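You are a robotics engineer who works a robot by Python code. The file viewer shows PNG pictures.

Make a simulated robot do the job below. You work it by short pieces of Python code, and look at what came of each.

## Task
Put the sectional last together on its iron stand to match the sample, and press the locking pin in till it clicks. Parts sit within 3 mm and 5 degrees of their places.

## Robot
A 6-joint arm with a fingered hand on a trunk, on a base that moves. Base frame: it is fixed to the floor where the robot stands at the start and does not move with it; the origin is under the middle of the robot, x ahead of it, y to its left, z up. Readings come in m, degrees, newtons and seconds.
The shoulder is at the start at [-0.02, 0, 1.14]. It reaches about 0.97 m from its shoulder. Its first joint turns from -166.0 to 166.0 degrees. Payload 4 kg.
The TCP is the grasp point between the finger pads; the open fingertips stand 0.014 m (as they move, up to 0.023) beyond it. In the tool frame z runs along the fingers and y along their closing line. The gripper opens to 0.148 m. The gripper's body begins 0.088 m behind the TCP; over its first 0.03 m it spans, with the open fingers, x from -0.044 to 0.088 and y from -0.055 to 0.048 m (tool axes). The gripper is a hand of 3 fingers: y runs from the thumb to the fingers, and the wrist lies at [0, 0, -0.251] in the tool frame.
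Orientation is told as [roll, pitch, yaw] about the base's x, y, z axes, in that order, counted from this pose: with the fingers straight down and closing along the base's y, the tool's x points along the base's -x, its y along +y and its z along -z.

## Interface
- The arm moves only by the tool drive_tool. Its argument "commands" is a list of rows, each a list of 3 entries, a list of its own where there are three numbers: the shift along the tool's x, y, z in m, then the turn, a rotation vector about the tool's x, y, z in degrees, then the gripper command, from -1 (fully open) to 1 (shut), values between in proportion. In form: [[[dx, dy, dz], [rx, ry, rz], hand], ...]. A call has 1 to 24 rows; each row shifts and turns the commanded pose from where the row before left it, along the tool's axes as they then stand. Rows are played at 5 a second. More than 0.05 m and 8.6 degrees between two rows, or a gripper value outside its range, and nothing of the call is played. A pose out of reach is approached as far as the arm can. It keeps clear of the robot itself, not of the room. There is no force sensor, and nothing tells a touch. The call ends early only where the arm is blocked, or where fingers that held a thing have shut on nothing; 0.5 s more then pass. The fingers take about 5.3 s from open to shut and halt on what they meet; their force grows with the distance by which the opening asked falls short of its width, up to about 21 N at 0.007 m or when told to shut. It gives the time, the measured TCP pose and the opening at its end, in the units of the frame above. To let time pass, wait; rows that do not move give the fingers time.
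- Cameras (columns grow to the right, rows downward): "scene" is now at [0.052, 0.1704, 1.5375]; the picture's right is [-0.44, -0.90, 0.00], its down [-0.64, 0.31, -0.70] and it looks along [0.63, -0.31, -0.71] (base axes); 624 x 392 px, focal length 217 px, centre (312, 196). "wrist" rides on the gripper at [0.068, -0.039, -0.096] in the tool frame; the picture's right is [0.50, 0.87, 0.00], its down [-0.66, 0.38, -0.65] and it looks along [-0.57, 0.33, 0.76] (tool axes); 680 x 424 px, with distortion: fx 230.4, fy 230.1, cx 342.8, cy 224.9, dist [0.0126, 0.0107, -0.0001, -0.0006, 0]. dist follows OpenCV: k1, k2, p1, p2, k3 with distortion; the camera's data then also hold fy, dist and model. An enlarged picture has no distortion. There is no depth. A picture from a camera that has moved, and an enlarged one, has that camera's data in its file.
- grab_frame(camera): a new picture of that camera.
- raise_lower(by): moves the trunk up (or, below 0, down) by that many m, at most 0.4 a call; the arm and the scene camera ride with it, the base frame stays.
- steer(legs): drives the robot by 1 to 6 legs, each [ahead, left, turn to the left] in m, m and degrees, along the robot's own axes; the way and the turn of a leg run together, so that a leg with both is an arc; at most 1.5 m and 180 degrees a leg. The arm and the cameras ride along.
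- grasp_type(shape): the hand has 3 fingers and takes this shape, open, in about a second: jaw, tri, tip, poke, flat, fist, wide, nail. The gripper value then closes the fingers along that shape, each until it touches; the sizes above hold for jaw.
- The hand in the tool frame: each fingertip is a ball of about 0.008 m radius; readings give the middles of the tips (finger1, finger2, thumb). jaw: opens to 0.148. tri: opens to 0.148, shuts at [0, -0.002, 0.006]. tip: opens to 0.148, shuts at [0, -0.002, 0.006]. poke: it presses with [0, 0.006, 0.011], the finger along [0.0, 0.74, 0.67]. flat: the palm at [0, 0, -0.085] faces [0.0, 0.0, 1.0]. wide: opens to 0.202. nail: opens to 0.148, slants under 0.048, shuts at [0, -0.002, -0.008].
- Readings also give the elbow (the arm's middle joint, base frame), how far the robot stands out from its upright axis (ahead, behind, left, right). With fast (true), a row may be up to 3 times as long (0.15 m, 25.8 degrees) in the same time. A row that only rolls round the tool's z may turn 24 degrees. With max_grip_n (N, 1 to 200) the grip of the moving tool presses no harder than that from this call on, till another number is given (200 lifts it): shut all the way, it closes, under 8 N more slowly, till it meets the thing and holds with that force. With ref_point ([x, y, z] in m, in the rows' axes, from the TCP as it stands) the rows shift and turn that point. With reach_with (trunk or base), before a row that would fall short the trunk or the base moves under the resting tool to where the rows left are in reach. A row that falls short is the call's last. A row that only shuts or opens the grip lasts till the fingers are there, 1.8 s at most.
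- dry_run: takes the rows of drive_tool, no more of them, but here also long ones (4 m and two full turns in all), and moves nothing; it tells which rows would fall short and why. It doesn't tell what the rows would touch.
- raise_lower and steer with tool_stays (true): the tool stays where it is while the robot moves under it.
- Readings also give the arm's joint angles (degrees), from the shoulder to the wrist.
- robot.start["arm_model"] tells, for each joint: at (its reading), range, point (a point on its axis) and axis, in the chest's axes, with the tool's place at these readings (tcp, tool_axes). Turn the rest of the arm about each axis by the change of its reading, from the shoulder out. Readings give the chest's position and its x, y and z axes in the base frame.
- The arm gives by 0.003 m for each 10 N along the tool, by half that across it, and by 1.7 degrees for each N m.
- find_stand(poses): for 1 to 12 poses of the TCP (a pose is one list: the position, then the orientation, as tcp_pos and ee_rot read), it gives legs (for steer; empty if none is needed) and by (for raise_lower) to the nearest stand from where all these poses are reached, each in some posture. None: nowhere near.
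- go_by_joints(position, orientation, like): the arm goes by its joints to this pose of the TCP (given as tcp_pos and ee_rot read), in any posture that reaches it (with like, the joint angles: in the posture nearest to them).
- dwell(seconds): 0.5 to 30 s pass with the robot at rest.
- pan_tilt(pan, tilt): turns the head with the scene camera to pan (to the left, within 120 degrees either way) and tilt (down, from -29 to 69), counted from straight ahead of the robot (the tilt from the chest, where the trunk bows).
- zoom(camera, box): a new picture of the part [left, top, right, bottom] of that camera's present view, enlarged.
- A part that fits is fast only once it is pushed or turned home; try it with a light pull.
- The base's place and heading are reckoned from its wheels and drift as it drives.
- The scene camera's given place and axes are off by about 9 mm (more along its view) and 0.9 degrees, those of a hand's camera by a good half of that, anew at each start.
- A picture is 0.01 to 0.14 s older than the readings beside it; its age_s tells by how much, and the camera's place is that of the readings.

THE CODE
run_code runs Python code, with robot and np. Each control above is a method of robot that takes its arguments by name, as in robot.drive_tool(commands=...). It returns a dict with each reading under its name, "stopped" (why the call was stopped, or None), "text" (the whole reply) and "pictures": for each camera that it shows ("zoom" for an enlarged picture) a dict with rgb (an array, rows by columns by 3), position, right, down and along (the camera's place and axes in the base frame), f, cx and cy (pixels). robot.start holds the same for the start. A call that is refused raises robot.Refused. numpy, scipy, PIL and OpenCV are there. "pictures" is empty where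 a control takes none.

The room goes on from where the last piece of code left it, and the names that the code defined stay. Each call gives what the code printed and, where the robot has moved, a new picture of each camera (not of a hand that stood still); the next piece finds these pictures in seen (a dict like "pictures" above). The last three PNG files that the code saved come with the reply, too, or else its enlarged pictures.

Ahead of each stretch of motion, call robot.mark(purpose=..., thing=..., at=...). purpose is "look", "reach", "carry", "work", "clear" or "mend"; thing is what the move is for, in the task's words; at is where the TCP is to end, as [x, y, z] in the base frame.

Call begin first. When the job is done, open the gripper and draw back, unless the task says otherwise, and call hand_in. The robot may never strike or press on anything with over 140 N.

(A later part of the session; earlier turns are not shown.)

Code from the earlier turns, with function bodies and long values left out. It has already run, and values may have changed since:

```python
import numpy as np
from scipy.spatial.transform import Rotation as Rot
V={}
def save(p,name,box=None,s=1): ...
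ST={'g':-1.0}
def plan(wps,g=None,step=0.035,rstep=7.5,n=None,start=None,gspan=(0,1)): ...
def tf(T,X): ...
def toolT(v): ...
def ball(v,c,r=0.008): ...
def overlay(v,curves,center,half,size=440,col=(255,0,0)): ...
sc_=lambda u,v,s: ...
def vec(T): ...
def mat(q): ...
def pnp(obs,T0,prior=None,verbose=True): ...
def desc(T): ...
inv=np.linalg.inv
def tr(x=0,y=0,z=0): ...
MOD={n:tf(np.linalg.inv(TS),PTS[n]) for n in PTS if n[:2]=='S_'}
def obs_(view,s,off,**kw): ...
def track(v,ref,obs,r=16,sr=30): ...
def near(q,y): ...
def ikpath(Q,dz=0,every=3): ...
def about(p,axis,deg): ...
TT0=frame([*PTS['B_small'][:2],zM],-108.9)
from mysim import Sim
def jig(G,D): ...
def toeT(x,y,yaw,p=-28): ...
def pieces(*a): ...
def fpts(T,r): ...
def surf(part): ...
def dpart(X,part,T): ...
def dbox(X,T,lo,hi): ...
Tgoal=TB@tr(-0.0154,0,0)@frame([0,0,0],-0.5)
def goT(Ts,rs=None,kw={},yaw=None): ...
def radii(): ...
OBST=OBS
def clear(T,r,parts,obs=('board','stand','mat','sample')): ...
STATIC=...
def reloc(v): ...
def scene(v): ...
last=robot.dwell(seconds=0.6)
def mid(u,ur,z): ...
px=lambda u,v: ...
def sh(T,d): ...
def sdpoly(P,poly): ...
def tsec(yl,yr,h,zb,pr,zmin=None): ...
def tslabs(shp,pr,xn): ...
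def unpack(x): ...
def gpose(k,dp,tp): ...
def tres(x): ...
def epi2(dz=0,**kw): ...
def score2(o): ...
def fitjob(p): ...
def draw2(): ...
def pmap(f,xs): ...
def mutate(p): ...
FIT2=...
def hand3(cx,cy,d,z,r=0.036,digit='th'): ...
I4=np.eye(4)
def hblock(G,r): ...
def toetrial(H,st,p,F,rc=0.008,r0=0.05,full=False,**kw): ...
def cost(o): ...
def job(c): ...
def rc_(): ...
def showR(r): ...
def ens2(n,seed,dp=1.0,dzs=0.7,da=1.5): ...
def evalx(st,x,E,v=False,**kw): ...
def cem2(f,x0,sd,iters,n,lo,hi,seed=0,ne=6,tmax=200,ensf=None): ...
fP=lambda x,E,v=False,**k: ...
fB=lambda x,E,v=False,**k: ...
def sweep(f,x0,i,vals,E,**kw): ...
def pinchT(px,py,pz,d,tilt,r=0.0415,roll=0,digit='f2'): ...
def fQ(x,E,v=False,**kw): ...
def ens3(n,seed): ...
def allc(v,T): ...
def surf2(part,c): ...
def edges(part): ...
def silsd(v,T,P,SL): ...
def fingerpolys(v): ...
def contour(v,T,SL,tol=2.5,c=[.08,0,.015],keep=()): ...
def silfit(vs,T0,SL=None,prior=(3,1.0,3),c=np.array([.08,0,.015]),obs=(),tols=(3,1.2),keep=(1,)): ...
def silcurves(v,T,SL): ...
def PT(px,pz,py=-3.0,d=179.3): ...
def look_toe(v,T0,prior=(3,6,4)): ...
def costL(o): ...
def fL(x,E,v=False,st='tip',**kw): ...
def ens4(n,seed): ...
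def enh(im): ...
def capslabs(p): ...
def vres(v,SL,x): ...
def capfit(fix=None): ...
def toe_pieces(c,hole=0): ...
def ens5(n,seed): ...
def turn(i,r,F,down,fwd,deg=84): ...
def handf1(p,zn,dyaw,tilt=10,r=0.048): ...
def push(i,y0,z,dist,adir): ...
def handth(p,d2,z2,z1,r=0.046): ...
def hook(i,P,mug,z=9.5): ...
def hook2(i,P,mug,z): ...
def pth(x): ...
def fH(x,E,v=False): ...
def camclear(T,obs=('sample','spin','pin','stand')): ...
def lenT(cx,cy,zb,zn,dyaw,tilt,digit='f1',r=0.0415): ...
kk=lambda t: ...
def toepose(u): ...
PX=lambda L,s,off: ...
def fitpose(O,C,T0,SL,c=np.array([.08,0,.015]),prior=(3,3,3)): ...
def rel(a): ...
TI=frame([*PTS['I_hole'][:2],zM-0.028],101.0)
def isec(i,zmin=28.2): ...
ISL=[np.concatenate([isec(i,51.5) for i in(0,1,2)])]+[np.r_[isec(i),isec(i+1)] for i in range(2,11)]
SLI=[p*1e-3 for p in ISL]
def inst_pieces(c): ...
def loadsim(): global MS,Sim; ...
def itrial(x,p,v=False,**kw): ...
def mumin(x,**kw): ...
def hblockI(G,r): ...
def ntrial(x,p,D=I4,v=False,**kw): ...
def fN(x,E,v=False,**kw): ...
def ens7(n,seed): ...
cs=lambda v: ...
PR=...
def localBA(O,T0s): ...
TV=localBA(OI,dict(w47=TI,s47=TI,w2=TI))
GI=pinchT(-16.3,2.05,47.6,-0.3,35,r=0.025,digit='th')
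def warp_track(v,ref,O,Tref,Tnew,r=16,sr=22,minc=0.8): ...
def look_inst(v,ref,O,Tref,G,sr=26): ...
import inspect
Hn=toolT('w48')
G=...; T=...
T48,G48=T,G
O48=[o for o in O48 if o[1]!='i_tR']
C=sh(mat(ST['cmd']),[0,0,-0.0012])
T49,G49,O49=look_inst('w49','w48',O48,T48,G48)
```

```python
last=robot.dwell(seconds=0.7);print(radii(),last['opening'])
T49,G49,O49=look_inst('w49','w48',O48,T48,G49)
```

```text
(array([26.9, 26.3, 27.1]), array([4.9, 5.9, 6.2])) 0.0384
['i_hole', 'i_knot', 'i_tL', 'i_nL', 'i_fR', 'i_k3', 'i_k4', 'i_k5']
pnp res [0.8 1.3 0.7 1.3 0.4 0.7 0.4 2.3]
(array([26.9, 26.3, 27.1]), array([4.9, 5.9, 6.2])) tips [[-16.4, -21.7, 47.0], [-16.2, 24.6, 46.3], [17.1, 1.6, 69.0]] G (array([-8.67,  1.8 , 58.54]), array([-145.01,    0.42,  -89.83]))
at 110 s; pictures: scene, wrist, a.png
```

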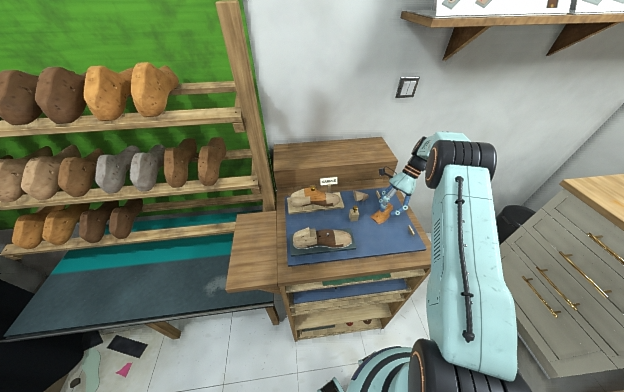

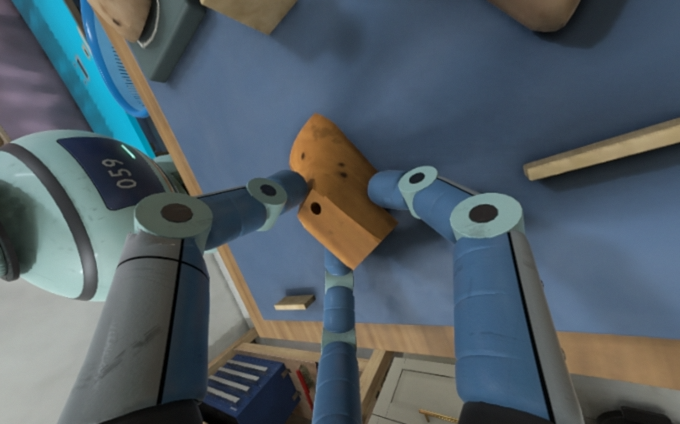

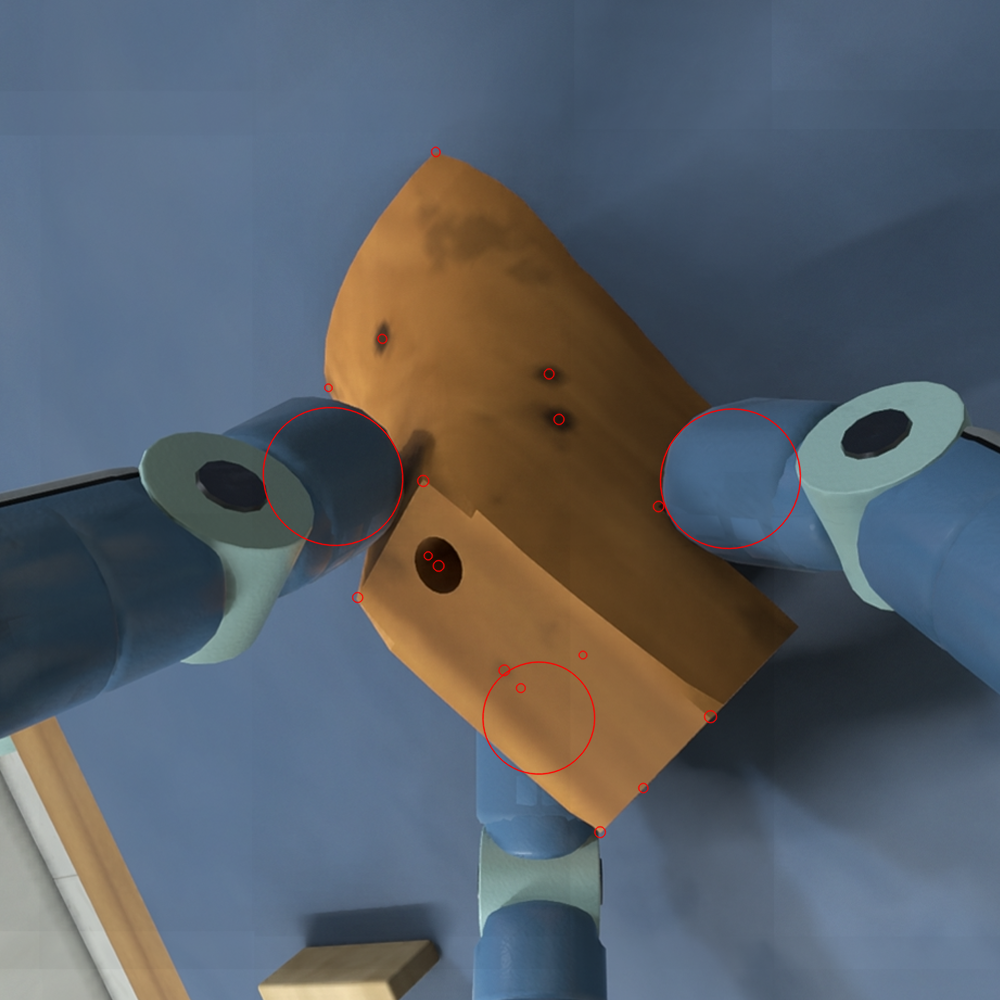

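```python
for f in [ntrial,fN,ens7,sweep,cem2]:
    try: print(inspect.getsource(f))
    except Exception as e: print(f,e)
print(FIT2)
print(type(SLI),len(SLI),[np.array(s).shape for s in SLI])
```

```text
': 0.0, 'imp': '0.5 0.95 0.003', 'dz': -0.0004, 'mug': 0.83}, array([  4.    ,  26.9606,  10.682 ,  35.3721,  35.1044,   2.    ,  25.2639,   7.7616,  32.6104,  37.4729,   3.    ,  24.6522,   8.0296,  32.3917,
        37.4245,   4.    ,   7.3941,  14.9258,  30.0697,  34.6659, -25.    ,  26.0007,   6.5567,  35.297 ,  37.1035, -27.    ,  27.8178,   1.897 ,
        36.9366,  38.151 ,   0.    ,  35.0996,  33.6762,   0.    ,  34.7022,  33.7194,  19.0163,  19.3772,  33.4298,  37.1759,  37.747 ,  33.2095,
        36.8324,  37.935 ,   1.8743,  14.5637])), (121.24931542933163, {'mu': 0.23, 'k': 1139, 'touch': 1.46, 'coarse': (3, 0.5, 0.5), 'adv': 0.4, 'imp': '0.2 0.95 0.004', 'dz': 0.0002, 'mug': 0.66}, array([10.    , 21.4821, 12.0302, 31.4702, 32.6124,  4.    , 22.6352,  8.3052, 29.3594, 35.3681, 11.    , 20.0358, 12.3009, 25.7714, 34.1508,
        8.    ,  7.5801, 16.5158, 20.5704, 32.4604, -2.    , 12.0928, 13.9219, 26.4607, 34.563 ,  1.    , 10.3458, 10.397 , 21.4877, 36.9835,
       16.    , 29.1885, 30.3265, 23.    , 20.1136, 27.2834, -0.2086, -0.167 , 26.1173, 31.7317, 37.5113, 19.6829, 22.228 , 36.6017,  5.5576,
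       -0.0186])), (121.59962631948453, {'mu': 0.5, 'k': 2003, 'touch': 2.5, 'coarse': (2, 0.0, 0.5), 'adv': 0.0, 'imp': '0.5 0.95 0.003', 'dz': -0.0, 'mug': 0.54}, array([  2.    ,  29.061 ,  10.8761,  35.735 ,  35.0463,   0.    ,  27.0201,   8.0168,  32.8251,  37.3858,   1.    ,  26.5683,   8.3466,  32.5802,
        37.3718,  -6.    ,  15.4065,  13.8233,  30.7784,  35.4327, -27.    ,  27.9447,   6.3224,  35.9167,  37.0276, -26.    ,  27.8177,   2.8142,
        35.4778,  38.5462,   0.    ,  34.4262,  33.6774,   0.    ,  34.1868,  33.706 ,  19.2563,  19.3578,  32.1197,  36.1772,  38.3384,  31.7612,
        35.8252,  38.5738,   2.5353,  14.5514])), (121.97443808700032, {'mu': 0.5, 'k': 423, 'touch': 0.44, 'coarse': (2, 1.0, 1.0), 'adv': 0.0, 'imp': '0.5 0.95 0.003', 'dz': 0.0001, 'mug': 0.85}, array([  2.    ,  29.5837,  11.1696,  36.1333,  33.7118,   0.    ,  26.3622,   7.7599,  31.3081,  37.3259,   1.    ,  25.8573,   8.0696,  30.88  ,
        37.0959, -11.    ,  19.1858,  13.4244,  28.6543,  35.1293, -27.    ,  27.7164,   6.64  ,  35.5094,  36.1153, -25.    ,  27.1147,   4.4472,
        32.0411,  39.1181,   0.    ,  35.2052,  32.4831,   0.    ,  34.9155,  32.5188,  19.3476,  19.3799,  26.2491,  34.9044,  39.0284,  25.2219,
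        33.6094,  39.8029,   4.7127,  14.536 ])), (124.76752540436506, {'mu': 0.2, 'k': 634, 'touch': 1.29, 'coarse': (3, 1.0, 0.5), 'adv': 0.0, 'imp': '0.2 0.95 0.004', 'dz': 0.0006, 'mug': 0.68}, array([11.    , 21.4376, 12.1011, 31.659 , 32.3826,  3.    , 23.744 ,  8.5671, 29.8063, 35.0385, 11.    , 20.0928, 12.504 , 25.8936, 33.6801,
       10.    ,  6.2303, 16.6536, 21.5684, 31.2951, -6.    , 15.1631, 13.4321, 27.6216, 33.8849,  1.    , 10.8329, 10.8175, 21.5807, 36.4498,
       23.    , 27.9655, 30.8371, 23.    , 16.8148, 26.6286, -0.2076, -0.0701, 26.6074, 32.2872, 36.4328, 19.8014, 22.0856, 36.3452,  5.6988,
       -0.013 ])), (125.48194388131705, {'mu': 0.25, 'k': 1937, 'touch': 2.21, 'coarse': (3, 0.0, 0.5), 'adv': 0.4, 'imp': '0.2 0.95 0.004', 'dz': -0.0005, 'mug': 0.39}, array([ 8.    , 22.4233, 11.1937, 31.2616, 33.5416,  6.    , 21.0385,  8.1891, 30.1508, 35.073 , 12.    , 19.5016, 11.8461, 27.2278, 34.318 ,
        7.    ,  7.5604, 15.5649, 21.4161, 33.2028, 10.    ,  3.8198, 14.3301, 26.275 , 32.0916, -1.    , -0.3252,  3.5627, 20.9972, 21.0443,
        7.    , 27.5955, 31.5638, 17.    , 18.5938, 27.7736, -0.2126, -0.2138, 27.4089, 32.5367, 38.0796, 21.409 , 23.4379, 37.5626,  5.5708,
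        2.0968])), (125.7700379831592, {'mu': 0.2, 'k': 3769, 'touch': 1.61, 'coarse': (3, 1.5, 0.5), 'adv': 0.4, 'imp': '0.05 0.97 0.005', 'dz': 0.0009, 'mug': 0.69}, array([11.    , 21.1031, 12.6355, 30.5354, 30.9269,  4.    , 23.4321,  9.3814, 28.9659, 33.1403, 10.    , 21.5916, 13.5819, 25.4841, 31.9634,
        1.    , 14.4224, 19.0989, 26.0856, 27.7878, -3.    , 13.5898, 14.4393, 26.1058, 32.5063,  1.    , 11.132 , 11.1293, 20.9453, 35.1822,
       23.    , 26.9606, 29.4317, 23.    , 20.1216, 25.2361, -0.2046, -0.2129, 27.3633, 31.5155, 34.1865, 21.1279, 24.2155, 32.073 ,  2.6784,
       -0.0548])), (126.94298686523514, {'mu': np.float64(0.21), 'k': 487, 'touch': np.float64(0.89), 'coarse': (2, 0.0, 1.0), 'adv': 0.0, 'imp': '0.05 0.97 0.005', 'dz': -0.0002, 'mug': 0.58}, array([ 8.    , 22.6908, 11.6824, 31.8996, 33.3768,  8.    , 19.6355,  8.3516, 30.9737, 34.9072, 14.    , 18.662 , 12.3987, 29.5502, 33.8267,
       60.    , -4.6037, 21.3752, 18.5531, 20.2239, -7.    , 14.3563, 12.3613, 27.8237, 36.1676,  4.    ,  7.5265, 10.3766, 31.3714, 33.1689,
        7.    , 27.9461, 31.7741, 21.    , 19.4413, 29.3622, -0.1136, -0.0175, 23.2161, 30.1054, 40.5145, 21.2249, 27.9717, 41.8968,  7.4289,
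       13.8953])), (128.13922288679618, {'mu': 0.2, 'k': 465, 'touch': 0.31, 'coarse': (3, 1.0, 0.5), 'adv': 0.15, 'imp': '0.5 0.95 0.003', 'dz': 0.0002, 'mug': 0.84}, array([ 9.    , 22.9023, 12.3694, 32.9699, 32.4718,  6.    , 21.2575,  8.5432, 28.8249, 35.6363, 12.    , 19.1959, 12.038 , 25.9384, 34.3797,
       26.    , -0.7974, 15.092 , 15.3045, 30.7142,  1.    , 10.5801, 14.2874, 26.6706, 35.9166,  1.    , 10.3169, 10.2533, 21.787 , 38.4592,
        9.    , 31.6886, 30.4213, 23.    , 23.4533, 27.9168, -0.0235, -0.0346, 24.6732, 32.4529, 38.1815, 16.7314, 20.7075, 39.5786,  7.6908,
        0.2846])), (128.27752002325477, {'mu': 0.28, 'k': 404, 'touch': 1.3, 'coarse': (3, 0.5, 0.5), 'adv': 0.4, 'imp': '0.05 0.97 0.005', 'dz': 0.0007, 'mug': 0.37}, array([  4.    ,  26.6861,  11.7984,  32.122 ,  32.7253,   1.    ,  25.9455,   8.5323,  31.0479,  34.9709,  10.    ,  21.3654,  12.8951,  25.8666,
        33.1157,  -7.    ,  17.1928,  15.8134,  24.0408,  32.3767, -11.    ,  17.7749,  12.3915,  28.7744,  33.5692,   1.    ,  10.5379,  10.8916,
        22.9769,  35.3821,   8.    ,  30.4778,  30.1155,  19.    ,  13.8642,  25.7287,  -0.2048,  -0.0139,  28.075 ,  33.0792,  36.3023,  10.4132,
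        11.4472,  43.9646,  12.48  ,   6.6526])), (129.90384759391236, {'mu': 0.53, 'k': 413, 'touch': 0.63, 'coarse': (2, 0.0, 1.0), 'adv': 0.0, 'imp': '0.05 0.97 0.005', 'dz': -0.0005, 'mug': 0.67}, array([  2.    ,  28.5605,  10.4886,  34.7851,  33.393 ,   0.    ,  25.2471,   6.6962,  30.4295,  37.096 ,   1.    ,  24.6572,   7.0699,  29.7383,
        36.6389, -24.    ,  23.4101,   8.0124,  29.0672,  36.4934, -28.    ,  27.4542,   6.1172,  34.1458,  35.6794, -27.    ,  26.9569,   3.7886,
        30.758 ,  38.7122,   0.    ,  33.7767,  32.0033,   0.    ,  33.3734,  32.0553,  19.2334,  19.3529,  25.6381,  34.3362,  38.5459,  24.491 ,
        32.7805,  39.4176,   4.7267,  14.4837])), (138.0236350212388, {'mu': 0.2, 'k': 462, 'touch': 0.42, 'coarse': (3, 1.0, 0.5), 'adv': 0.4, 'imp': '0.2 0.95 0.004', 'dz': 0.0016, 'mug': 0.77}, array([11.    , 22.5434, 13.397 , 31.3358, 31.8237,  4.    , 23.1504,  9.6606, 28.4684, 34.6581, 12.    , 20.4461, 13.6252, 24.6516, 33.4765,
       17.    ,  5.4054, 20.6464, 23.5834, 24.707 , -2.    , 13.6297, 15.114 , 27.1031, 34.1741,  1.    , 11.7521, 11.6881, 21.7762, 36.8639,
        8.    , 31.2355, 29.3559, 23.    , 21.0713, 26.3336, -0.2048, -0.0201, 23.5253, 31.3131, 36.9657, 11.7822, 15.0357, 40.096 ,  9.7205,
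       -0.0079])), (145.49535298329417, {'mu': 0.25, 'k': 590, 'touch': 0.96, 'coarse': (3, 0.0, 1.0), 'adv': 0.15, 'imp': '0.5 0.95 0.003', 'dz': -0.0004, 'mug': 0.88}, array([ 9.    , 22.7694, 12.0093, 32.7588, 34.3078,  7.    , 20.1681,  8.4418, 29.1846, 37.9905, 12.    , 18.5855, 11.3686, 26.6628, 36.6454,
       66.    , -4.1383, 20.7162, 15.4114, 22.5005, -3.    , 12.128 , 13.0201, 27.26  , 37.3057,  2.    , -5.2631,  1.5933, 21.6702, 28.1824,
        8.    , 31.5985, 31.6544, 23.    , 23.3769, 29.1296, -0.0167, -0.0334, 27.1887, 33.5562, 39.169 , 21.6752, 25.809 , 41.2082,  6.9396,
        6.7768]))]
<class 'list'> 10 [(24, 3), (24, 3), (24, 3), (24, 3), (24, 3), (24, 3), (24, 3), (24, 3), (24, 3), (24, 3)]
at 110 s; pictures: none, as the robot has not moved
```

```python
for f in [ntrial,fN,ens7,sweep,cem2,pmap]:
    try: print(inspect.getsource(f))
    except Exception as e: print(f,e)
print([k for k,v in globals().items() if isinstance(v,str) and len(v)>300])
print([(round(a[0]),a[1]) for a in FIT2[:4]])
print([np.round(np.array(s)[:,0].mean()*(1e3 if abs(np.array(s)).max()<1 else 1),1) for s in SLI])
```

```text
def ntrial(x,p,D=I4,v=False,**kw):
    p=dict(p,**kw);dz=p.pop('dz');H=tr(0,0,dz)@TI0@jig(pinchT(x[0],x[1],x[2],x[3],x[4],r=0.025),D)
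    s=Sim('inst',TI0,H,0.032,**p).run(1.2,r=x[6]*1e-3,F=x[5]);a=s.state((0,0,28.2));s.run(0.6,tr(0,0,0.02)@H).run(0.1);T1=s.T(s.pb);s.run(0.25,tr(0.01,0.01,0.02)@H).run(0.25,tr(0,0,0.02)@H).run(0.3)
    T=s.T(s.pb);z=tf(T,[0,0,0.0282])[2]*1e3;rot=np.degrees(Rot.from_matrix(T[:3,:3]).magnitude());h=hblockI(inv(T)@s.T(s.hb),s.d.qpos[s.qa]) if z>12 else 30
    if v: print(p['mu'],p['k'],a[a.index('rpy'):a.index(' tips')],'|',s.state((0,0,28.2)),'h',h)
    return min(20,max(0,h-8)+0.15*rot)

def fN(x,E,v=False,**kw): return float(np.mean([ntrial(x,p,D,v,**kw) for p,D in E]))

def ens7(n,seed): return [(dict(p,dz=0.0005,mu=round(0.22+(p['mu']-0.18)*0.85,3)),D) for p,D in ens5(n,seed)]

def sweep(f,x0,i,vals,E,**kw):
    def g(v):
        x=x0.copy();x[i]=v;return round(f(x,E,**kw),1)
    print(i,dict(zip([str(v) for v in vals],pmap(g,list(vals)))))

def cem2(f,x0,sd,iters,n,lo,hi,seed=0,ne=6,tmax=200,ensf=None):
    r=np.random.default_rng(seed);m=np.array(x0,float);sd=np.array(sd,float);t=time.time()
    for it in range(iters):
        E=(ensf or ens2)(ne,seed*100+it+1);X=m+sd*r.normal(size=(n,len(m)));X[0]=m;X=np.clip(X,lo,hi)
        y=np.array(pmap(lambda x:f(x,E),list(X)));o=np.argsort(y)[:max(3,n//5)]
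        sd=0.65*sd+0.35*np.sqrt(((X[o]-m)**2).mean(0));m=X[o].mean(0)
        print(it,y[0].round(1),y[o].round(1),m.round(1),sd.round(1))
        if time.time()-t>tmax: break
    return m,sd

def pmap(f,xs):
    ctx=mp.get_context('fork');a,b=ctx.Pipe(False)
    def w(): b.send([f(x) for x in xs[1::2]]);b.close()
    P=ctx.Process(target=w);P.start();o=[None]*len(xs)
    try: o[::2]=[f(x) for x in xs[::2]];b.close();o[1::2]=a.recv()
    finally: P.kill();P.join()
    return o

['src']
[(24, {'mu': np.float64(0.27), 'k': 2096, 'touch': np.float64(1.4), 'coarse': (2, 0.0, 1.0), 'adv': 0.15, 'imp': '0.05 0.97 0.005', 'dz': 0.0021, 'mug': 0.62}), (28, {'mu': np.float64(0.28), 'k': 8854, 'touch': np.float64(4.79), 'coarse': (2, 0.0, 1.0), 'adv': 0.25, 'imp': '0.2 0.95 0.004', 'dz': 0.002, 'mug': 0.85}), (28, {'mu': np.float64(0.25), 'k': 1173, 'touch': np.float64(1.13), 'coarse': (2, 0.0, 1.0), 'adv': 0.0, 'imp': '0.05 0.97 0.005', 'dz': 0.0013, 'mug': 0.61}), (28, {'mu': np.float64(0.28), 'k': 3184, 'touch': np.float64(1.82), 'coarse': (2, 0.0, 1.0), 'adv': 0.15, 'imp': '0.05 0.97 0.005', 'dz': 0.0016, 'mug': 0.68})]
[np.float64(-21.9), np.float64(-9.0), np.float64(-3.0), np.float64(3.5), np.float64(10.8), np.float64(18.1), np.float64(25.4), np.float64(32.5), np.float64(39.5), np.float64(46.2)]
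at 110 s; pictures: none, as the robot has not moved
```

```python
SG=Sim.__init__.__globals__
PI=SG['pieces']('inst',(2,0.0,1.0),0)
print([(round(p[:,0].min(),1),round(p[:,0].max(),1),round(p[:,2].min(),1),round(p[:,2].max(),1)) for p in PI])
STATIC['s1']=[o for o in STATIC['s1'] if not o[0].startswith('I_')] if isinstance(STATIC['s1'],list) and isinstance(STATIC['s1'][0],tuple) else STATIC['s1']
print(STATIC['s1'] if len(str(STATIC['s1']))<900 else list(STATIC['s1']))
scene('s49')
save(overlay('s49',[],tf(T49,[0.005,0,.05]),0.075,1000),'a.png')
```

```text
MS['pieces']=lru_cache(None)(lambda name,c,hole=0: inst_pieces(c) if name=='inst' else toe_pieces(c,hole) if name=='toe' and c[0]>=2 else old(name,(0 if c[0]>3 else c[0]%2,)+tuple(c[1:]),hole))

[(np.float64(-33.5), np.float64(-12.1), np.float64(51.5), np.float64(69.3)), (np.float64(-12.1), np.float64(-6.0), np.float64(28.2), np.float64(69.3)), (np.float64(-6.0), np.float64(0.0), np.float64(28.2), np.float64(69.3)), (np.float64(0.0), np.float64(7.0), np.float64(28.2), np.float64(69.3)), (np.float64(7.0), np.float64(14.5), np.float64(28.2), np.float64(69.3)), (np.float64(14.5), np.float64(21.7), np.float64(28.2), np.float64(60.5)), (np.float64(21.7), np.float64(29.0), np.float64(28.2), np.float64(52.0)), (np.float64(29.0), np.float64(49.3), np.float64(28.2), np.float64(46.3))]
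['I_hole', 'I_knot', 'I_fL', 'I_fR', 'I_tR', 'P_top', 'mat_FR', 'mat_NL', 'mat_NR', 'box_NR', 'box_NL', 'O_cR', 'O_cL', 'O_k', 'Q_b', 'Q_i']
['I_knot', 'I_fL', 'I_fR', 'P_top', 'mat_NL', 'mat_NR', 'box_NR', 'box_NL', 'O_k', 'Q_b', 'Q_i', 'A_pI']
locate s49 12 [0.6 1.7 2.  0.2 0.3 0.5 0.4 0.4 0.5 0.2 0.5 1. ] [-0.1  0.3  0.2]
at 110 s; pictures: a.png
```

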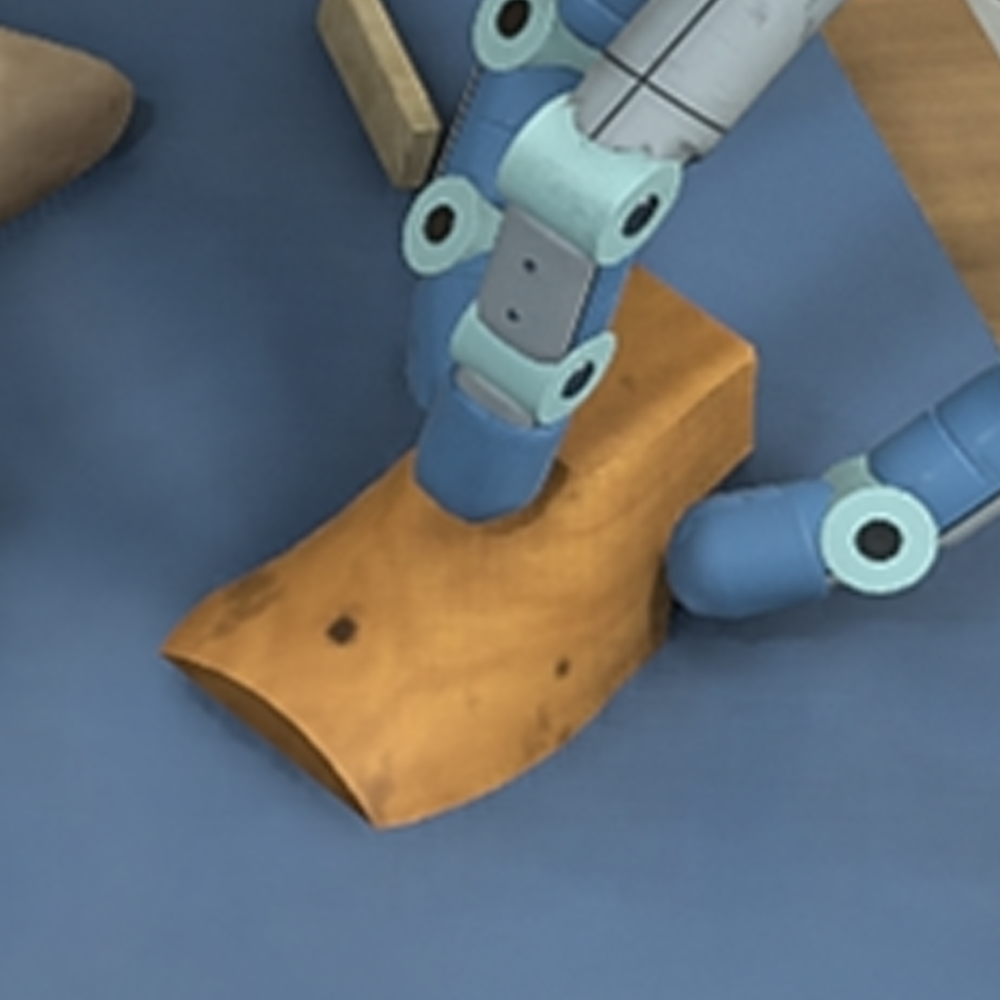

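```python
from scipy.optimize import minimize
from scipy.spatial import ConvexHull
def dconv(p,Vv):
    H=ConvexHull(Vv).equations
    r=minimize(lambda x:((x-p)**2).sum(),Vv.mean(0),jac=lambda x:2*(x-p),constraints=[dict(type='ineq',fun=lambda x:-(H[:,:3]@x+H[:,3]),jac=lambda x:-H[:,:3])],method='SLSQP')
    return np.sqrt(r.fun),r.x
tips=tf(G49,last['fingertips'])*1e3
PI8=SG['pieces']('inst',(8,0,1.0),0)
for p in tips:
    d=sorted([(dconv(p,q),i) for i,q in enumerate(PI8)],key=lambda a:a[0][0])[:2]
    print([(i,round(a[0],1),a[1].round(1).tolist(),((p-a[1])/a[0]).round(2).tolist()) for a,i in d])
E=ens7(6,1)
for F in(1.5,3,6):
    print(F,fN(np.array([-15.8,1.9,46.8,0,35,F,20]),[(p,I4) for p,D in E],True))
```

```text
[(1, np.float64(7.1), [-12.1, -16.2, 45.6], [-0.6, -0.78, 0.19]), (0, np.float64(8.0), [-17.0, -15.2, 51.5], [0.08, -0.82, -0.57])]
[(1, np.float64(5.6), [-12.1, 20.8, 45.4], [-0.73, 0.67, 0.16]), (0, np.float64(7.6), [-15.7, 19.0, 51.5], [-0.07, 0.73, -0.68])]
[(4, np.float64(7.5), [11.4, 1.6, 64.1], [0.76, 0.0, 0.65]), (5, np.float64(8.9), [14.5, 1.6, 60.5], [0.29, -0.0, 0.96])]
0.275 2500 rpy [-0.0, 0.0, -0.0] r [24.0, 24.0, 24.0] | ref [0.3, -0.0, 19.5] rpy [0.0, 1.0, -1.0] r [24.0, 24.0, 24.0] tips [[-16.0, 22.0, 48.0], [13.0, 2.0, 69.0], [-16.0, -19.0, 48.0]] h 9
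0.255 2500 rpy [-0.0, 0.0, -0.0] r [25.0, 25.0, 25.0] | ref [0.5, -0.3, 19.4] rpy [-1.0, 0.0, -1.0] r [25.0, 25.0, 25.0] tips [[-17.0, 23.0, 48.0], [14.0, 2.0, 69.0], [-16.0, -20.0, 48.0]] h 8
0.257 2500 rpy [0.0, 0.0, -1.0] r [24.0, 24.0, 24.0] | ref [0.4, -0.0, 19.6] rpy [0.0, 1.0, -1.0] r [24.0, 24.0, 24.0] tips [[-16.0, 22.0, 48.0], [13.0, 2.0, 69.0], [-16.0, -19.0, 48.0]] h 9
0.258 2500 rpy [-0.0, 0.0, -1.0] r [24.0, 24.0, 24.0] | ref [0.4, -0.0, 19.6] rpy [0.0, 1.0, -1.0] r [24.0, 24.0, 24.0] tips [[-16.0, 23.0, 48.0], [13.0, 2.0, 69.0], [-16.0, -19.0, 48.0]] h 9
0.32 2500 rpy [-0.0, -0.0, -0.0] r [24.0, 24.0, 24.0] | ref [0.5, -0.2, 19.5] rpy [-0.0, 0.0, -1.0] r [24.0, 24.0, 24.0] tips [[-16.0, 22.0, 48.0], [13.0, 2.0, 69.0], [-16.0, -19.0, 48.0]] h 9
0.285 2500 rpy [0.0, 0.0, -1.0] r [24.0, 24.0, 24.0] | ref [0.4, -0.0, 19.6] rpy [0.0, 1.0, -1.0] r [24.0, 24.0, 24.0] tips [[-16.0, 22.0, 48.0], [13.0, 2.0, 69.0], [-16.0, -19.0, 48.0]] h 9
1.5 0.998950989716484
0.275 2500 rpy [0.0, 0.0, -1.0] r [24.0, 24.0, 24.0] | ref [0.4, -0.0, 19.6] rpy [0.0, 1.0, -1.0] r [24.0, 24.0, 24.0] tips [[-16.0, 22.0, 48.0], [13.0, 2.0, 69.0], [-16.0, -19.0, 48.0]] h 9
0.255 2500 rpy [-0.0, 0.0, -0.0] r [25.0, 25.0, 25.0] | ref [0.6, -0.3, 19.5] rpy [-0.0, 0.0, -1.0] r [24.0, 25.0, 24.0] tips [[-17.0, 23.0, 48.0], [14.0, 2.0, 69.0], [-16.0, -19.0, 48.0]] h 9
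0.257 2500 rpy [0.0, 0.0, -1.0] r [24.0, 24.0, 24.0] | ref [0.4, 0.0, 19.6] rpy [0.0, 1.0, -1.0] r [24.0, 24.0, 24.0] tips [[-16.0, 22.0, 48.0], [13.0, 2.0, 69.0], [-16.0, -19.0, 48.0]] h 9
0.258 2500 rpy [0.0, 0.0, -1.0] r [24.0, 24.0, 24.0] | ref [0.4, 0.0, 19.6] rpy [0.0, 1.0, -1.0] r [24.0, 24.0, 24.0] tips [[-16.0, 22.0, 48.0], [13.0, 2.0, 69.0], [-16.0, -19.0, 48.0]] h 9
0.32 2500 rpy [0.0, 0.0, -1.0] r [24.0, 24.0, 24.0] | ref [0.4, -0.0, 19.6] rpy [0.0, 1.0, -1.0] r [24.0, 24.0, 24.0] tips [[-16.0, 22.0, 48.0], [13.0, 2.0, 69.0], [-16.0, -19.0, 48.0]] h 9
0.285 2500 rpy [0.0, 0.0, -1.0] r [24.0, 24.0, 24.0] | ref [0.4, 0.0, 19.6] rpy [0.0, 1.0, -1.0] r [24.0, 24.0, 24.0] tips [[-16.0, 22.0, 48.0], [13.0, 2.0, 69.0], [-16.0, -19.0, 48.0]] h 9
3 1.156867019494847
0.275 2500 rpy [0.0, 0.0, -1.0] r [24.0, 24.0, 23.0] | ref [0.4, 0.1, 19.7] rpy [0.0, 1.0, -1.0] r [23.0, 24.0, 23.0] tips [[-16.0, 22.0, 48.0], [13.0, 2.0, 68.0], [-15.0, -18.0, 48.0]] h 9
0.255 2500 rpy [-0.0, 0.0, -1.0] r [24.0, 24.0, 24.0] | ref [0.5, 0.1, 19.6] rpy [0.0, 1.0, -1.0] r [24.0, 24.0, 24.0] tips [[-17.0, 23.0, 48.0], [14.0, 2.0, 69.0], [-16.0, -19.0, 48.0]] h 9
0.257 2500 rpy [0.0, 0.0, -1.0] r [23.0, 24.0, 23.0] | ref [0.4, 0.2, 19.7] rpy [0.0, 1.0, -1.0] r [23.0, 24.0, 23.0] tips [[-16.0, 22.0, 48.0], [13.0, 2.0, 68.0], [-15.0, -18.0, 48.0]] h 9
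0.258 2500 rpy [0.0, 0.0, -1.0] r [23.0, 24.0, 23.0] | ref [0.4, 0.2, 19.7] rpy [0.0, 1.0, -1.0] r [23.0, 24.0, 23.0] tips [[-16.0, 22.0, 48.0], [13.0, 2.0, 68.0], [-15.0, -18.0, 48.0]] h 9
0.32 2500 rpy [0.0, 0.0, -1.0] r [24.0, 24.0, 23.0] | ref [0.4, 0.1, 19.7] rpy [0.0, 1.0, -1.0] r [23.0, 24.0, 23.0] tips [[-16.0, 22.0, 48.0], [13.0, 2.0, 68.0], [-15.0, -18.0, 48.0]] h 9
0.285 2500 rpy [0.0, 0.0, -1.0] r [24.0, 24.0, 23.0] | ref [0.4, 0.1, 19.7] rpy [0.0, 1.0, -1.0] r [23.0, 24.0, 23.0] tips [[-16.0, 22.0, 48.0], [13.0, 2.0, 68.0], [-15.0, -18.0, 48.0]] h 9
6 1.1631024232328828
at 110 s; pictures: none, as the robot has not moved
```

```python
def inst_pieces(c):
    hv=lambda P:(lambda Q:Q[ConvexHull(Q).vertices])(np.unique(P.round(3),axis=0))
    grp={8:[[0],[1],[2],[3],[4],[5],[6,7,8,9]],9:[[0],[1,2,3],[4,5],[6,7,8,9]],10:[[0],[1,2,3],[4,5,6,7,8,9]],11:[[0],[1,2,3],[4,5,6],[7,8,9]]}.get(c[0],[[0],[1],[2],[3],[4],[5],[6],[7,8,9]])
    return [hv(np.concatenate([ISL[j] for j in g])) for g in grp]
for c in (9,11,10):
    print(c,round(min(dconv(tips[2],q)[0] for q in SG['pieces']('inst',(c,0,1.0),0)),1))
    for F in(3,6,10):
        print(' F',F,fN(np.array([-15.8,1.9,46.8,0,35,F,10]),[(dict(p,coarse=(c,0,1.0),touch=1.0),I4) for p,D in E[:2]],True))
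```

```text
9 7.5
0.275 2500 rpy [-0.0, -0.0, -0.0] r [24.0, 24.0, 24.0] | ref [0.3, 0.0, 19.5] rpy [0.0, 1.0, -1.0] r [24.0, 24.0, 24.0] tips [[-16.0, 22.0, 48.0], [13.0, 2.0, 69.0], [-15.0, -19.0, 48.0]] h 9
0.255 2500 rpy [-0.0, -0.0, -0.0] r [25.0, 24.0, 25.0] | ref [0.5, -0.3, 19.4] rpy [-1.0, 0.0, -1.0] r [25.0, 24.0, 24.0] tips [[-17.0, 23.0, 48.0], [14.0, 2.0, 69.0], [-16.0, -19.0, 48.0]] h 8
 F 3 0.6715480006236293
0.275 2500 rpy [-0.0, -0.0, -0.0] r [24.0, 23.0, 23.0] | ref [0.4, 0.0, 19.6] rpy [0.0, 0.0, -1.0] r [24.0, 24.0, 23.0] tips [[-16.0, 22.0, 48.0], [13.0, 2.0, 68.0], [-15.0, -18.0, 48.0]] h 9
0.255 2500 rpy [-0.0, -0.0, -0.0] r [24.0, 24.0, 24.0] | ref [0.7, -0.1, 19.6] rpy [-0.0, -0.0, -1.0] r [24.0, 24.0, 24.0] tips [[-17.0, 22.0, 48.0], [14.0, 2.0, 69.0], [-16.0, -19.0, 48.0]] h 9
 F 6 1.1557595455803222
0.275 2500 rpy [0.0, -0.0, -1.0] r [23.0, 23.0, 23.0] | ref [0.7, 1.5, 20.1] rpy [2.0, 1.0, -2.0] r [22.0, 24.0, 22.0] tips [[-16.0, 20.0, 47.0], [13.0, 2.0, 68.0], [-15.0, -18.0, 48.0]] h 10
0.255 2500 rpy [-0.0, -0.0, -1.0] r [24.0, 24.0, 24.0] | ref [0.5, 0.2, 19.7] rpy [0.0, 0.0, -1.0] r [24.0, 24.0, 24.0] tips [[-16.0, 22.0, 48.0], [13.0, 2.0, 68.0], [-15.0, -19.0, 48.0]] h 9
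 F 10 1.7877621265526558
11 7.1
0.275 2500 rpy [-0.0, -0.0, -0.0] r [24.0, 24.0, 24.0] | ref [0.3, -0.1, 19.3] rpy [-0.0, 1.0, -1.0] r [24.0, 24.0, 24.0] tips [[-16.0, 22.0, 48.0], [13.0, 2.0, 69.0], [-15.0, -19.0, 48.0]] h 9
0.255 2500 rpy [-0.0, -0.0, -0.0] r [25.0, 25.0, 25.0] | ref [0.3, -0.0, 19.0] rpy [-0.0, 1.0, -1.0] r [25.0, 25.0, 24.0] tips [[-17.0, 23.0, 48.0], [14.0, 2.0, 70.0], [-16.0, -19.0, 48.0]] h 8
 F 3 0.6929920109997992
0.275 2500 rpy [0.0, -0.0, -0.0] r [24.0, 24.0, 23.0] | ref [0.2, 0.1, 19.5] rpy [0.0, 1.0, -1.0] r [24.0, 24.0, 23.0] tips [[-16.0, 22.0, 48.0], [13.0, 2.0, 68.0], [-15.0, -18.0, 48.0]] h 9
0.255 2500 rpy [-0.0, -0.0, -0.0] r [24.0, 24.0, 24.0] | ref [0.4, -0.1, 19.4] rpy [-0.0, 0.0, -1.0] r [24.0, 24.0, 24.0] tips [[-16.0, 22.0, 48.0], [14.0, 2.0, 69.0], [-16.0, -19.0, 48.0]] h 9
 F 6 1.1627369475602982
0.275 2500 rpy [0.0, -0.0, -1.0] r [23.0, 24.0, 23.0] | ref [0.3, 2.4, 20.2] rpy [3.0, 2.0, -2.0] r [22.0, 24.0, 22.0] tips [[-16.0, 19.0, 46.0], [13.0, 2.0, 69.0], [-15.0, -18.0, 49.0]] h 11
0.255 2500 rpy [-0.0, -0.0, -0.0] r [24.0, 24.0, 24.0] | ref [0.3, 0.2, 19.5] rpy [0.0, 1.0, -1.0] r [24.0, 24.0, 24.0] tips [[-16.0, 22.0, 48.0], [14.0, 2.0, 69.0], [-15.0, -19.0, 48.0]] h 9
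 F 10 2.4092679473450196
10 5.9
0.275 2500 rpy [-0.0, 0.0, -0.0] r [24.0, 25.0, 24.0] | ref [-1.2, 0.8, 18.1] rpy [1.0, 5.0, -1.0] r [24.0, 24.0, 23.0] tips [[-16.0, 22.0, 47.0], [12.0, 2.0, 71.0], [-15.0, -19.0, 49.0]] h 8
0.255 2500 rpy [-0.0, 0.0, -0.0] r [25.0, 26.0, 25.0] | ref [-1.1, 0.2, 17.8] rpy [0.0, 5.0, -1.0] r [25.0, 25.0, 24.0] tips [[-17.0, 23.0, 48.0], [12.0, 2.0, 72.0], [-16.0, -19.0, 48.0]] h 8
 F 3 0.8188041681370524
0.275 2500 rpy [-0.0, 0.0, -0.0] r [24.0, 25.0, 23.0] | ref [0.8, 19.6, 17.3] rpy [33.0, 6.0, 1.0] r [20.0, 22.0, 18.0] tips [[-17.0, 11.0, 46.0], [6.0, 9.0, 74.0], [-17.0, -16.0, 65.0]] h 11
0.255 2500 rpy [-0.0, 0.0, -0.0] r [24.0, 25.0, 24.0] | ref [-0.6, 0.4, 18.3] rpy [0.0, 4.0, -1.0] r [24.0, 25.0, 24.0] tips [[-17.0, 22.0, 48.0], [12.0, 2.0, 71.0], [-16.0, -19.0, 48.0]] h 8
 F 6 4.371442844346373
0.275 2500 rpy [0.0, 0.0, -1.0] r [23.0, 24.0, 23.0] | ref [-2.3, 15.5, 17.3] rpy [28.0, 8.0, -7.0] r [22.0, 22.0, 17.0] tips [[-16.0, 13.0, 45.0], [10.0, 10.0, 72.0], [-10.0, -16.0, 62.0]] h 13
0.255 2500 rpy [-0.0, 0.0, -0.0] r [24.0, 25.0, 24.0] | ref [-2.2, 15.1, 17.3] rpy [28.0, 9.0, -9.0] r [22.0, 23.0, 19.0] tips [[-17.0, 13.0, 45.0], [11.0, 11.0, 73.0], [-10.0, -17.0, 63.0]] h 13
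 F 10 9.58157130811646
at 110 s; pictures: none, as the robot has not moved
```

```python
for k in [k for k in STATIC['s1'] if k.startswith('I_')]:
    STATIC['s1'].remove(k) if isinstance(STATIC['s1'],list) else STATIC['s1'].pop(k)
C=mat(ST['cmd']);CI0=C.copy()
robot.mark(purpose='carry',thing='instep',at=(Tgoal@tr(0,0,0.008)@G49)[:3,3].tolist())
goT([sh(C,[0,0,0.002]),sh(C,[0,0,0.005]),sh(C,[0,0,0.008])])
T50,G50,O50=look_inst('w50','w48',O48,T48,G49,sr=34)
print(desc(inv(T49)@T50))
```

```text
{'stopped': None, 'clock': 110.9, 'tcp_pos': [0.6491, -0.2208, 0.911], 'ee_rot': [-35.0, -0.3, -169.0], 'opening': 0.0381, 'fingertips': [[0.0236, 0.0129, 0.0049], [-0.0227, 0.0132, 0.0059], [-0.0004, -0.0254, 0.0051]], 'joint angles': [44.0, 59.6, 0.0, 57.5, 23.1, 88.9, 27.3], 'chest position': [0.1661, 0.0998, 1.1433]}
['i_hole', 'i_knot', 'i_tL', 'i_nL', 'i_fR', 'i_k3', 'i_k4', 'i_k5']
pnp res [1.2 0.9 0.9 1.6 0.2 0.9 0.2 3.6]
(array([26.9, 26.3, 25.4]), array([4.9, 5.9, 5.1])) tips [[-16.3, -21.6, 46.9], [-16.3, 24.7, 46.8], [14.2, 2.2, 70.3]] G (array([-9.16,  1.82, 59.02]), array([-142.83,    1.08,  -89.49]))
(array([-1.25, -0.58,  6.85]), array([-0.74,  2.2 , -0.43]))
at 111 s; pictures: scene, wrist, a.png
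```

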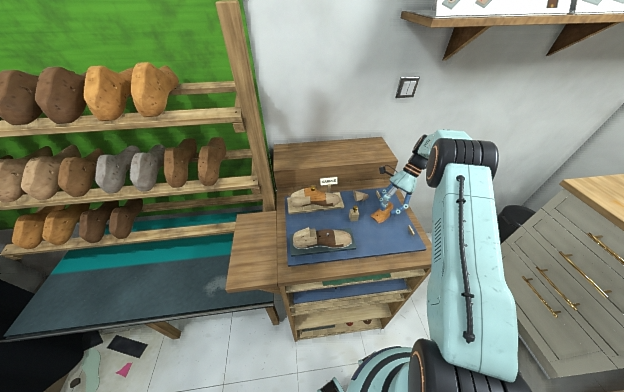

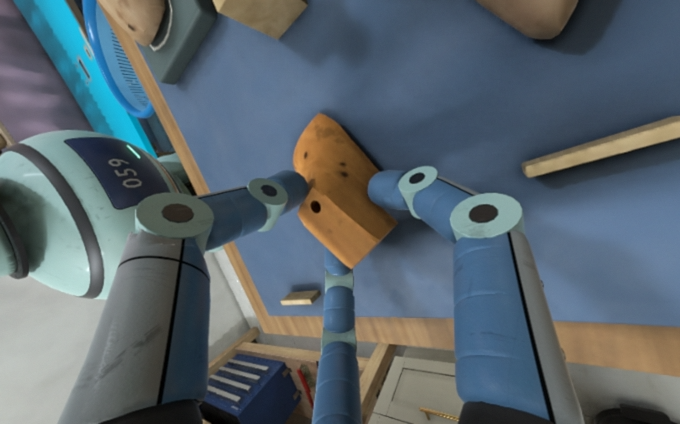

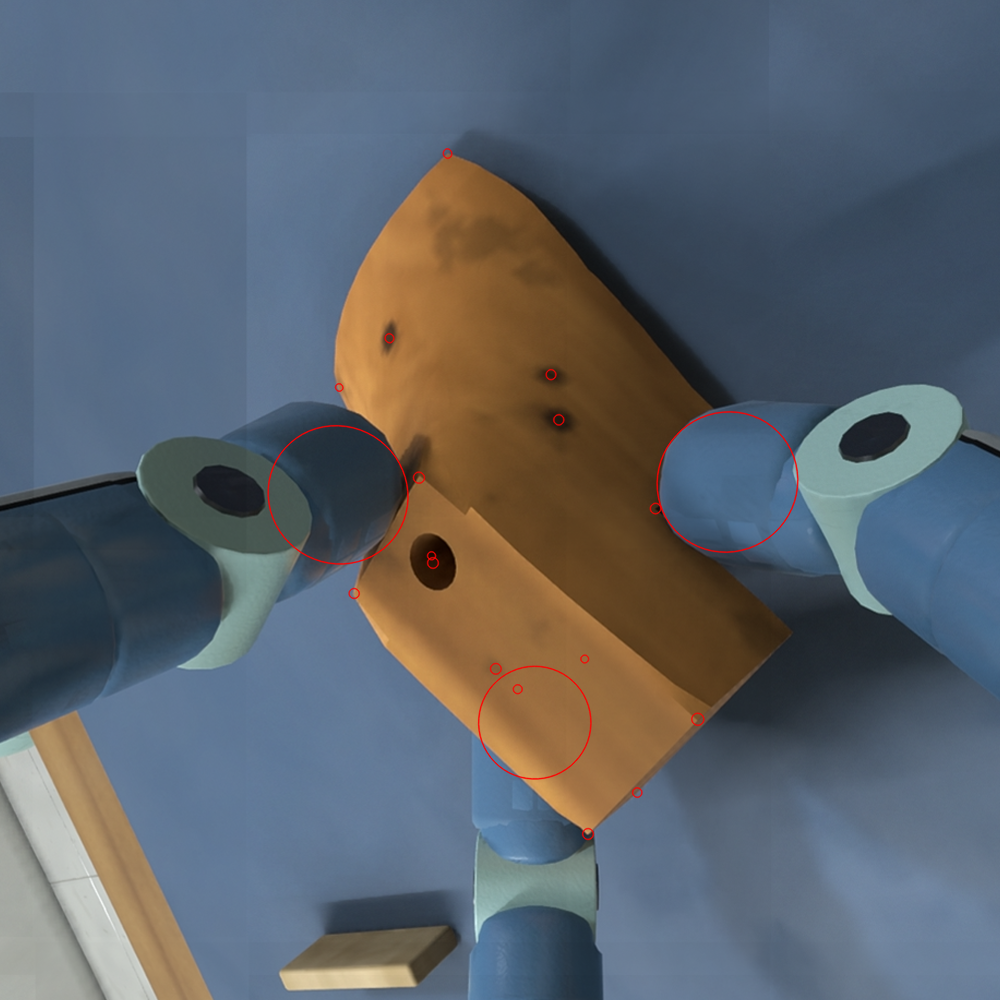

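```python
last=robot.dwell(seconds=1.0)
T51,G51,O51=look_inst('w51','w48',O48,T48,G50,sr=34)
print(desc(G50@inv(G51)));_=track('w51','w50',O50)
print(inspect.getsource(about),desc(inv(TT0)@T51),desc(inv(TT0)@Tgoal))
```

```text
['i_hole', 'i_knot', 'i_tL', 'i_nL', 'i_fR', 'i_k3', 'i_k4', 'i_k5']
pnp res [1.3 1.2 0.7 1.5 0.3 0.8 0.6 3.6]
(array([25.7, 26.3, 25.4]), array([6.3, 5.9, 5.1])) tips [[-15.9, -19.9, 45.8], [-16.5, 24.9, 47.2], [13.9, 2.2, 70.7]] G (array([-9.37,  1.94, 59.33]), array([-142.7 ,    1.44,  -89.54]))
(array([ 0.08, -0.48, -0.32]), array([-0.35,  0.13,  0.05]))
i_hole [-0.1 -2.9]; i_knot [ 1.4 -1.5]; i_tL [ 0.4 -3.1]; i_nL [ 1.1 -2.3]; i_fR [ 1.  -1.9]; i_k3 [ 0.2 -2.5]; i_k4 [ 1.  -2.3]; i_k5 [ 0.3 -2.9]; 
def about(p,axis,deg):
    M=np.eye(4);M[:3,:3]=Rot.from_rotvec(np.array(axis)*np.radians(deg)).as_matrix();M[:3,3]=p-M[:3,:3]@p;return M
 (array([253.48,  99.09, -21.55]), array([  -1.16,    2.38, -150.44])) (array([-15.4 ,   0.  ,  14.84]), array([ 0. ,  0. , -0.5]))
at 112 s; pictures: scene, wrist, a.png
```

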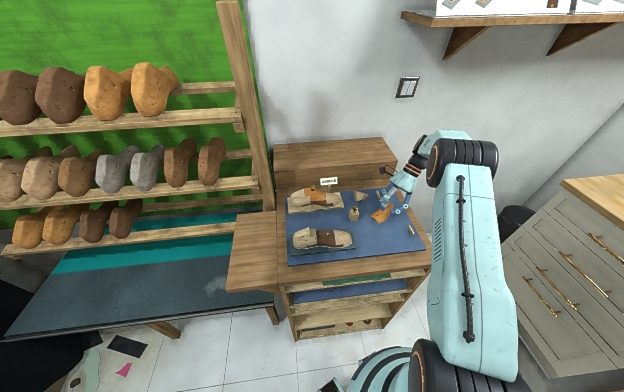

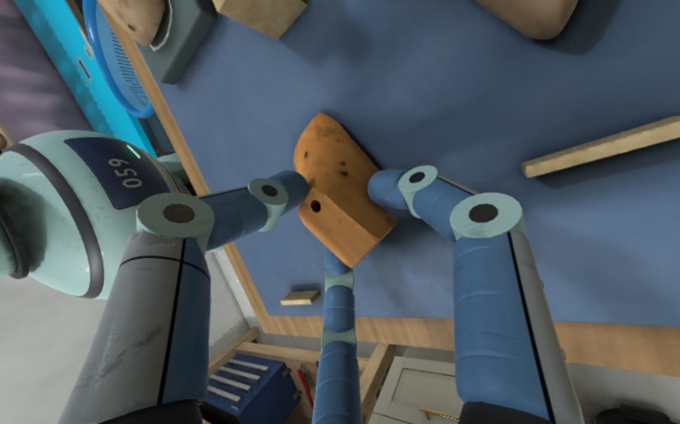

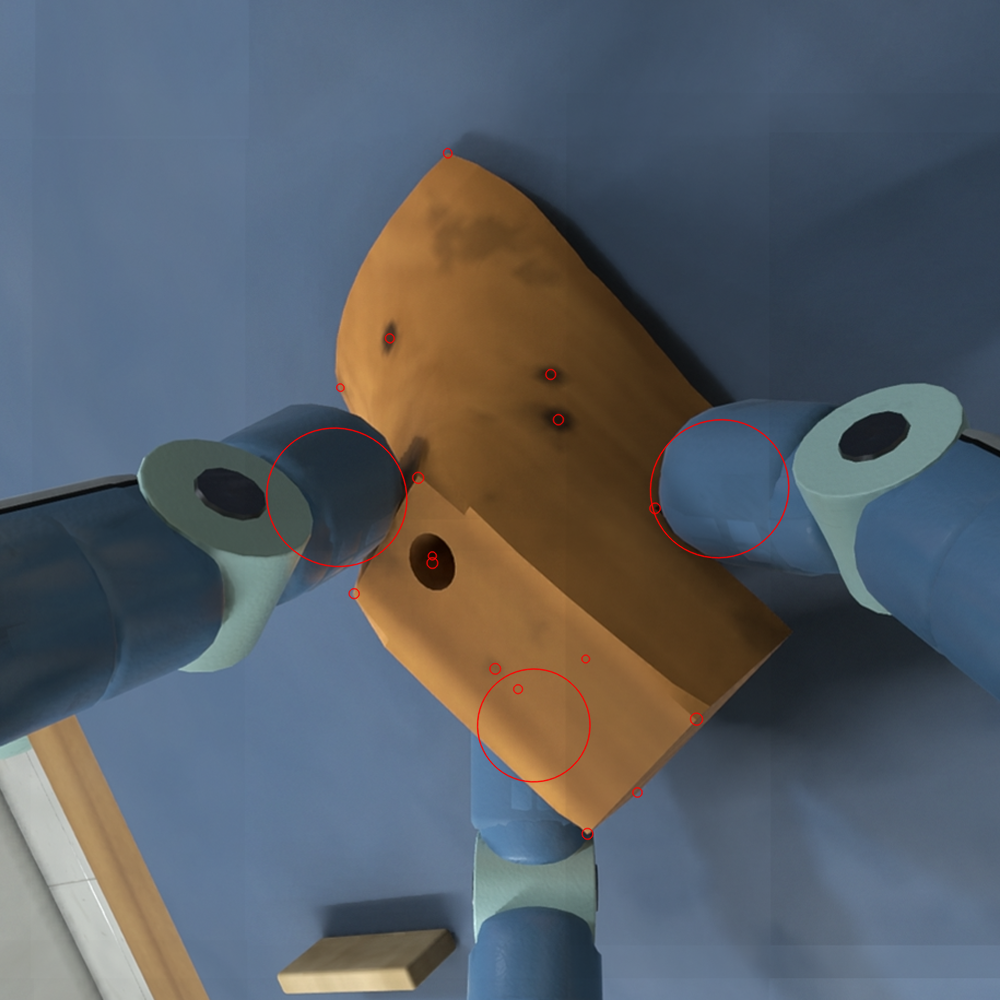

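```python
Hn=toolT('w51');C=mat(ST['cmd']);Gn=G51
def partT(x,y,zb,yaw):
    T=np.eye(4);T[:3,:3]=Rot.from_euler('z',yaw,degrees=True).as_matrix();T[:3,3]=np.array([x,y,zb-28.2])*1e-3;return TT0@T
off=C[:3,3]-Hn[:3,3];print(off*1e3)
PW=[partT(246,88,30,-142),partT(195,35,58,-100),partT(95,2,70,-42),partT(-9.4,0,67,-0.5)]
wps=[];y=ST['cmd'][5]
for P in PW:
    q=near(vec(sh(P@Gn,off*0.5)),y);y=q[5];wps.append(q)
print(np.round(ST['cmd'],3));print(np.round(wps,3))
rows,Q=plan(wps,start=ST['cmd'],step=0.022,rstep=7.5)
print(len(rows));J=ikpath(Q,every=2)
Xi=np.concatenate(SLI);Xi=Xi*(1e-3 if abs(Xi).max()>1 else 1)
for q in Q[::2]:
    T=mat(q);X=tf(T@inv(Gn),Xi)
    print({k:round(OBST[k](X)) for k in('pin','ptoe','pegs','stand')},[round(dpart(X,n,Tgoal)) for n in('toe','heel')],clear(T,0.026,[('heel',Tgoal)],obs=('pin','sample')),camclear(T))
print(robot.dry_run(commands=rows[:24])['text'][:400])
```

```text
[-1.0053  0.2002 -1.7156]
[   0.647   -0.221    0.91   -34.964   -0.382 -168.815]
[[   0.643   -0.212    0.934  -37.303   -1.435 -160.436]
 [   0.615   -0.144    0.962  -37.303   -1.435 -118.436]
 [   0.618   -0.029    0.974  -37.303   -1.435  -60.436]
 [   0.646    0.075    0.971  -37.303   -1.435  -18.936]]
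22
[[44, 59, 58, 23, 89, 27], [42, 60, 54, 19, 97, 23], [38, 56, 58, 12, 97, 13], [34, 52, 64, 6, 95, 4], [29, 49, 70, 0, 93, -3], [23, 45, 75, -6, 90, -10], [17, 42, 81, -11, 86, -16], [11, 39, 87, -17, 81, -20], [4, 36, 93, -22, 77, -24], [-2, 33, 98, -27, 73, -28], [-9, 32, 101, -33, 69, -31], [-14, 31, 103, -36, 66, -33], [-14, 31, 103, -36, 66, -33]]
{'pin': 51, 'ptoe': 34, 'pegs': 174, 'stand': 107} [133, 239] heel[293, 305, 268] pin 84 sample 159 cam 115 body 130
{'pin': 46, 'ptoe': 41, 'pegs': 159, 'stand': 95} [118, 226] heel[279, 298, 261] pin 79 sample 154 cam 114 body 129
{'pin': 49, 'ptoe': 51, 'pegs': 139, 'stand': 84} [98, 212] heel[253, 284, 247] pin 67 sample 139 cam 100 body 111
{'pin': 52, 'ptoe': 68, 'pegs': 125, 'stand': 78} [84, 202] heel[225, 264, 231] pin 43 sample 118 cam 96 body 90
{'pin': 36, 'ptoe': 83, 'pegs': 115, 'stand': 71} [74, 191] heel[191, 240, 214] pin 21 sample 107 cam 100 body 73
{'pin': 30, 'ptoe': 93, 'pegs': 102, 'stand': 63} [64, 176] heel[149, 213, 196] pin 28 sample 110 cam 109 body 66
{'pin': 34, 'ptoe': 100, 'pegs': 78, 'stand': 53} [48, 149] heel[110, 184, 176] pin 32 sample 125 cam 128 body 69
{'pin': 42, 'ptoe': 112, 'pegs': 54, 'stand': 53} [34, 117] heel[77, 151, 155] pin 33 sample 114 cam 126 body 80
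{'pin': 55, 'ptoe': 125, 'pegs': 35, 'stand': 54} [26, 86] heel[56, 115, 131] pin 47 sample 109 cam 115 body 87
{'pin': 71, 'ptoe': 140, 'pegs': 29, 'stand': 54} [20, 55] heel[38, 73, 101] pin 77 sample 108 cam 109 body 62
{'pin': 82, 'ptoe': 150, 'pegs': 21, 'stand': 52} [22, 27] heel[25, 34, 68] pin 114 sample 113 cam 107 body 54
{'pin': 96, 'ptoe': 158, 'pegs': 22, 'stand': 51} [20, 8] heel[11, 13, 46] pin 133 sample 123 cam 106 body 58
every row is in reach
fingertips at the last pose, as now bent (base frame): [[0.629, 0.089, 0.958], [0.672, 0.074, 0.959], [0.64, 0.052, 0.982]]
at 112 s; pictures: scene, wrist
```

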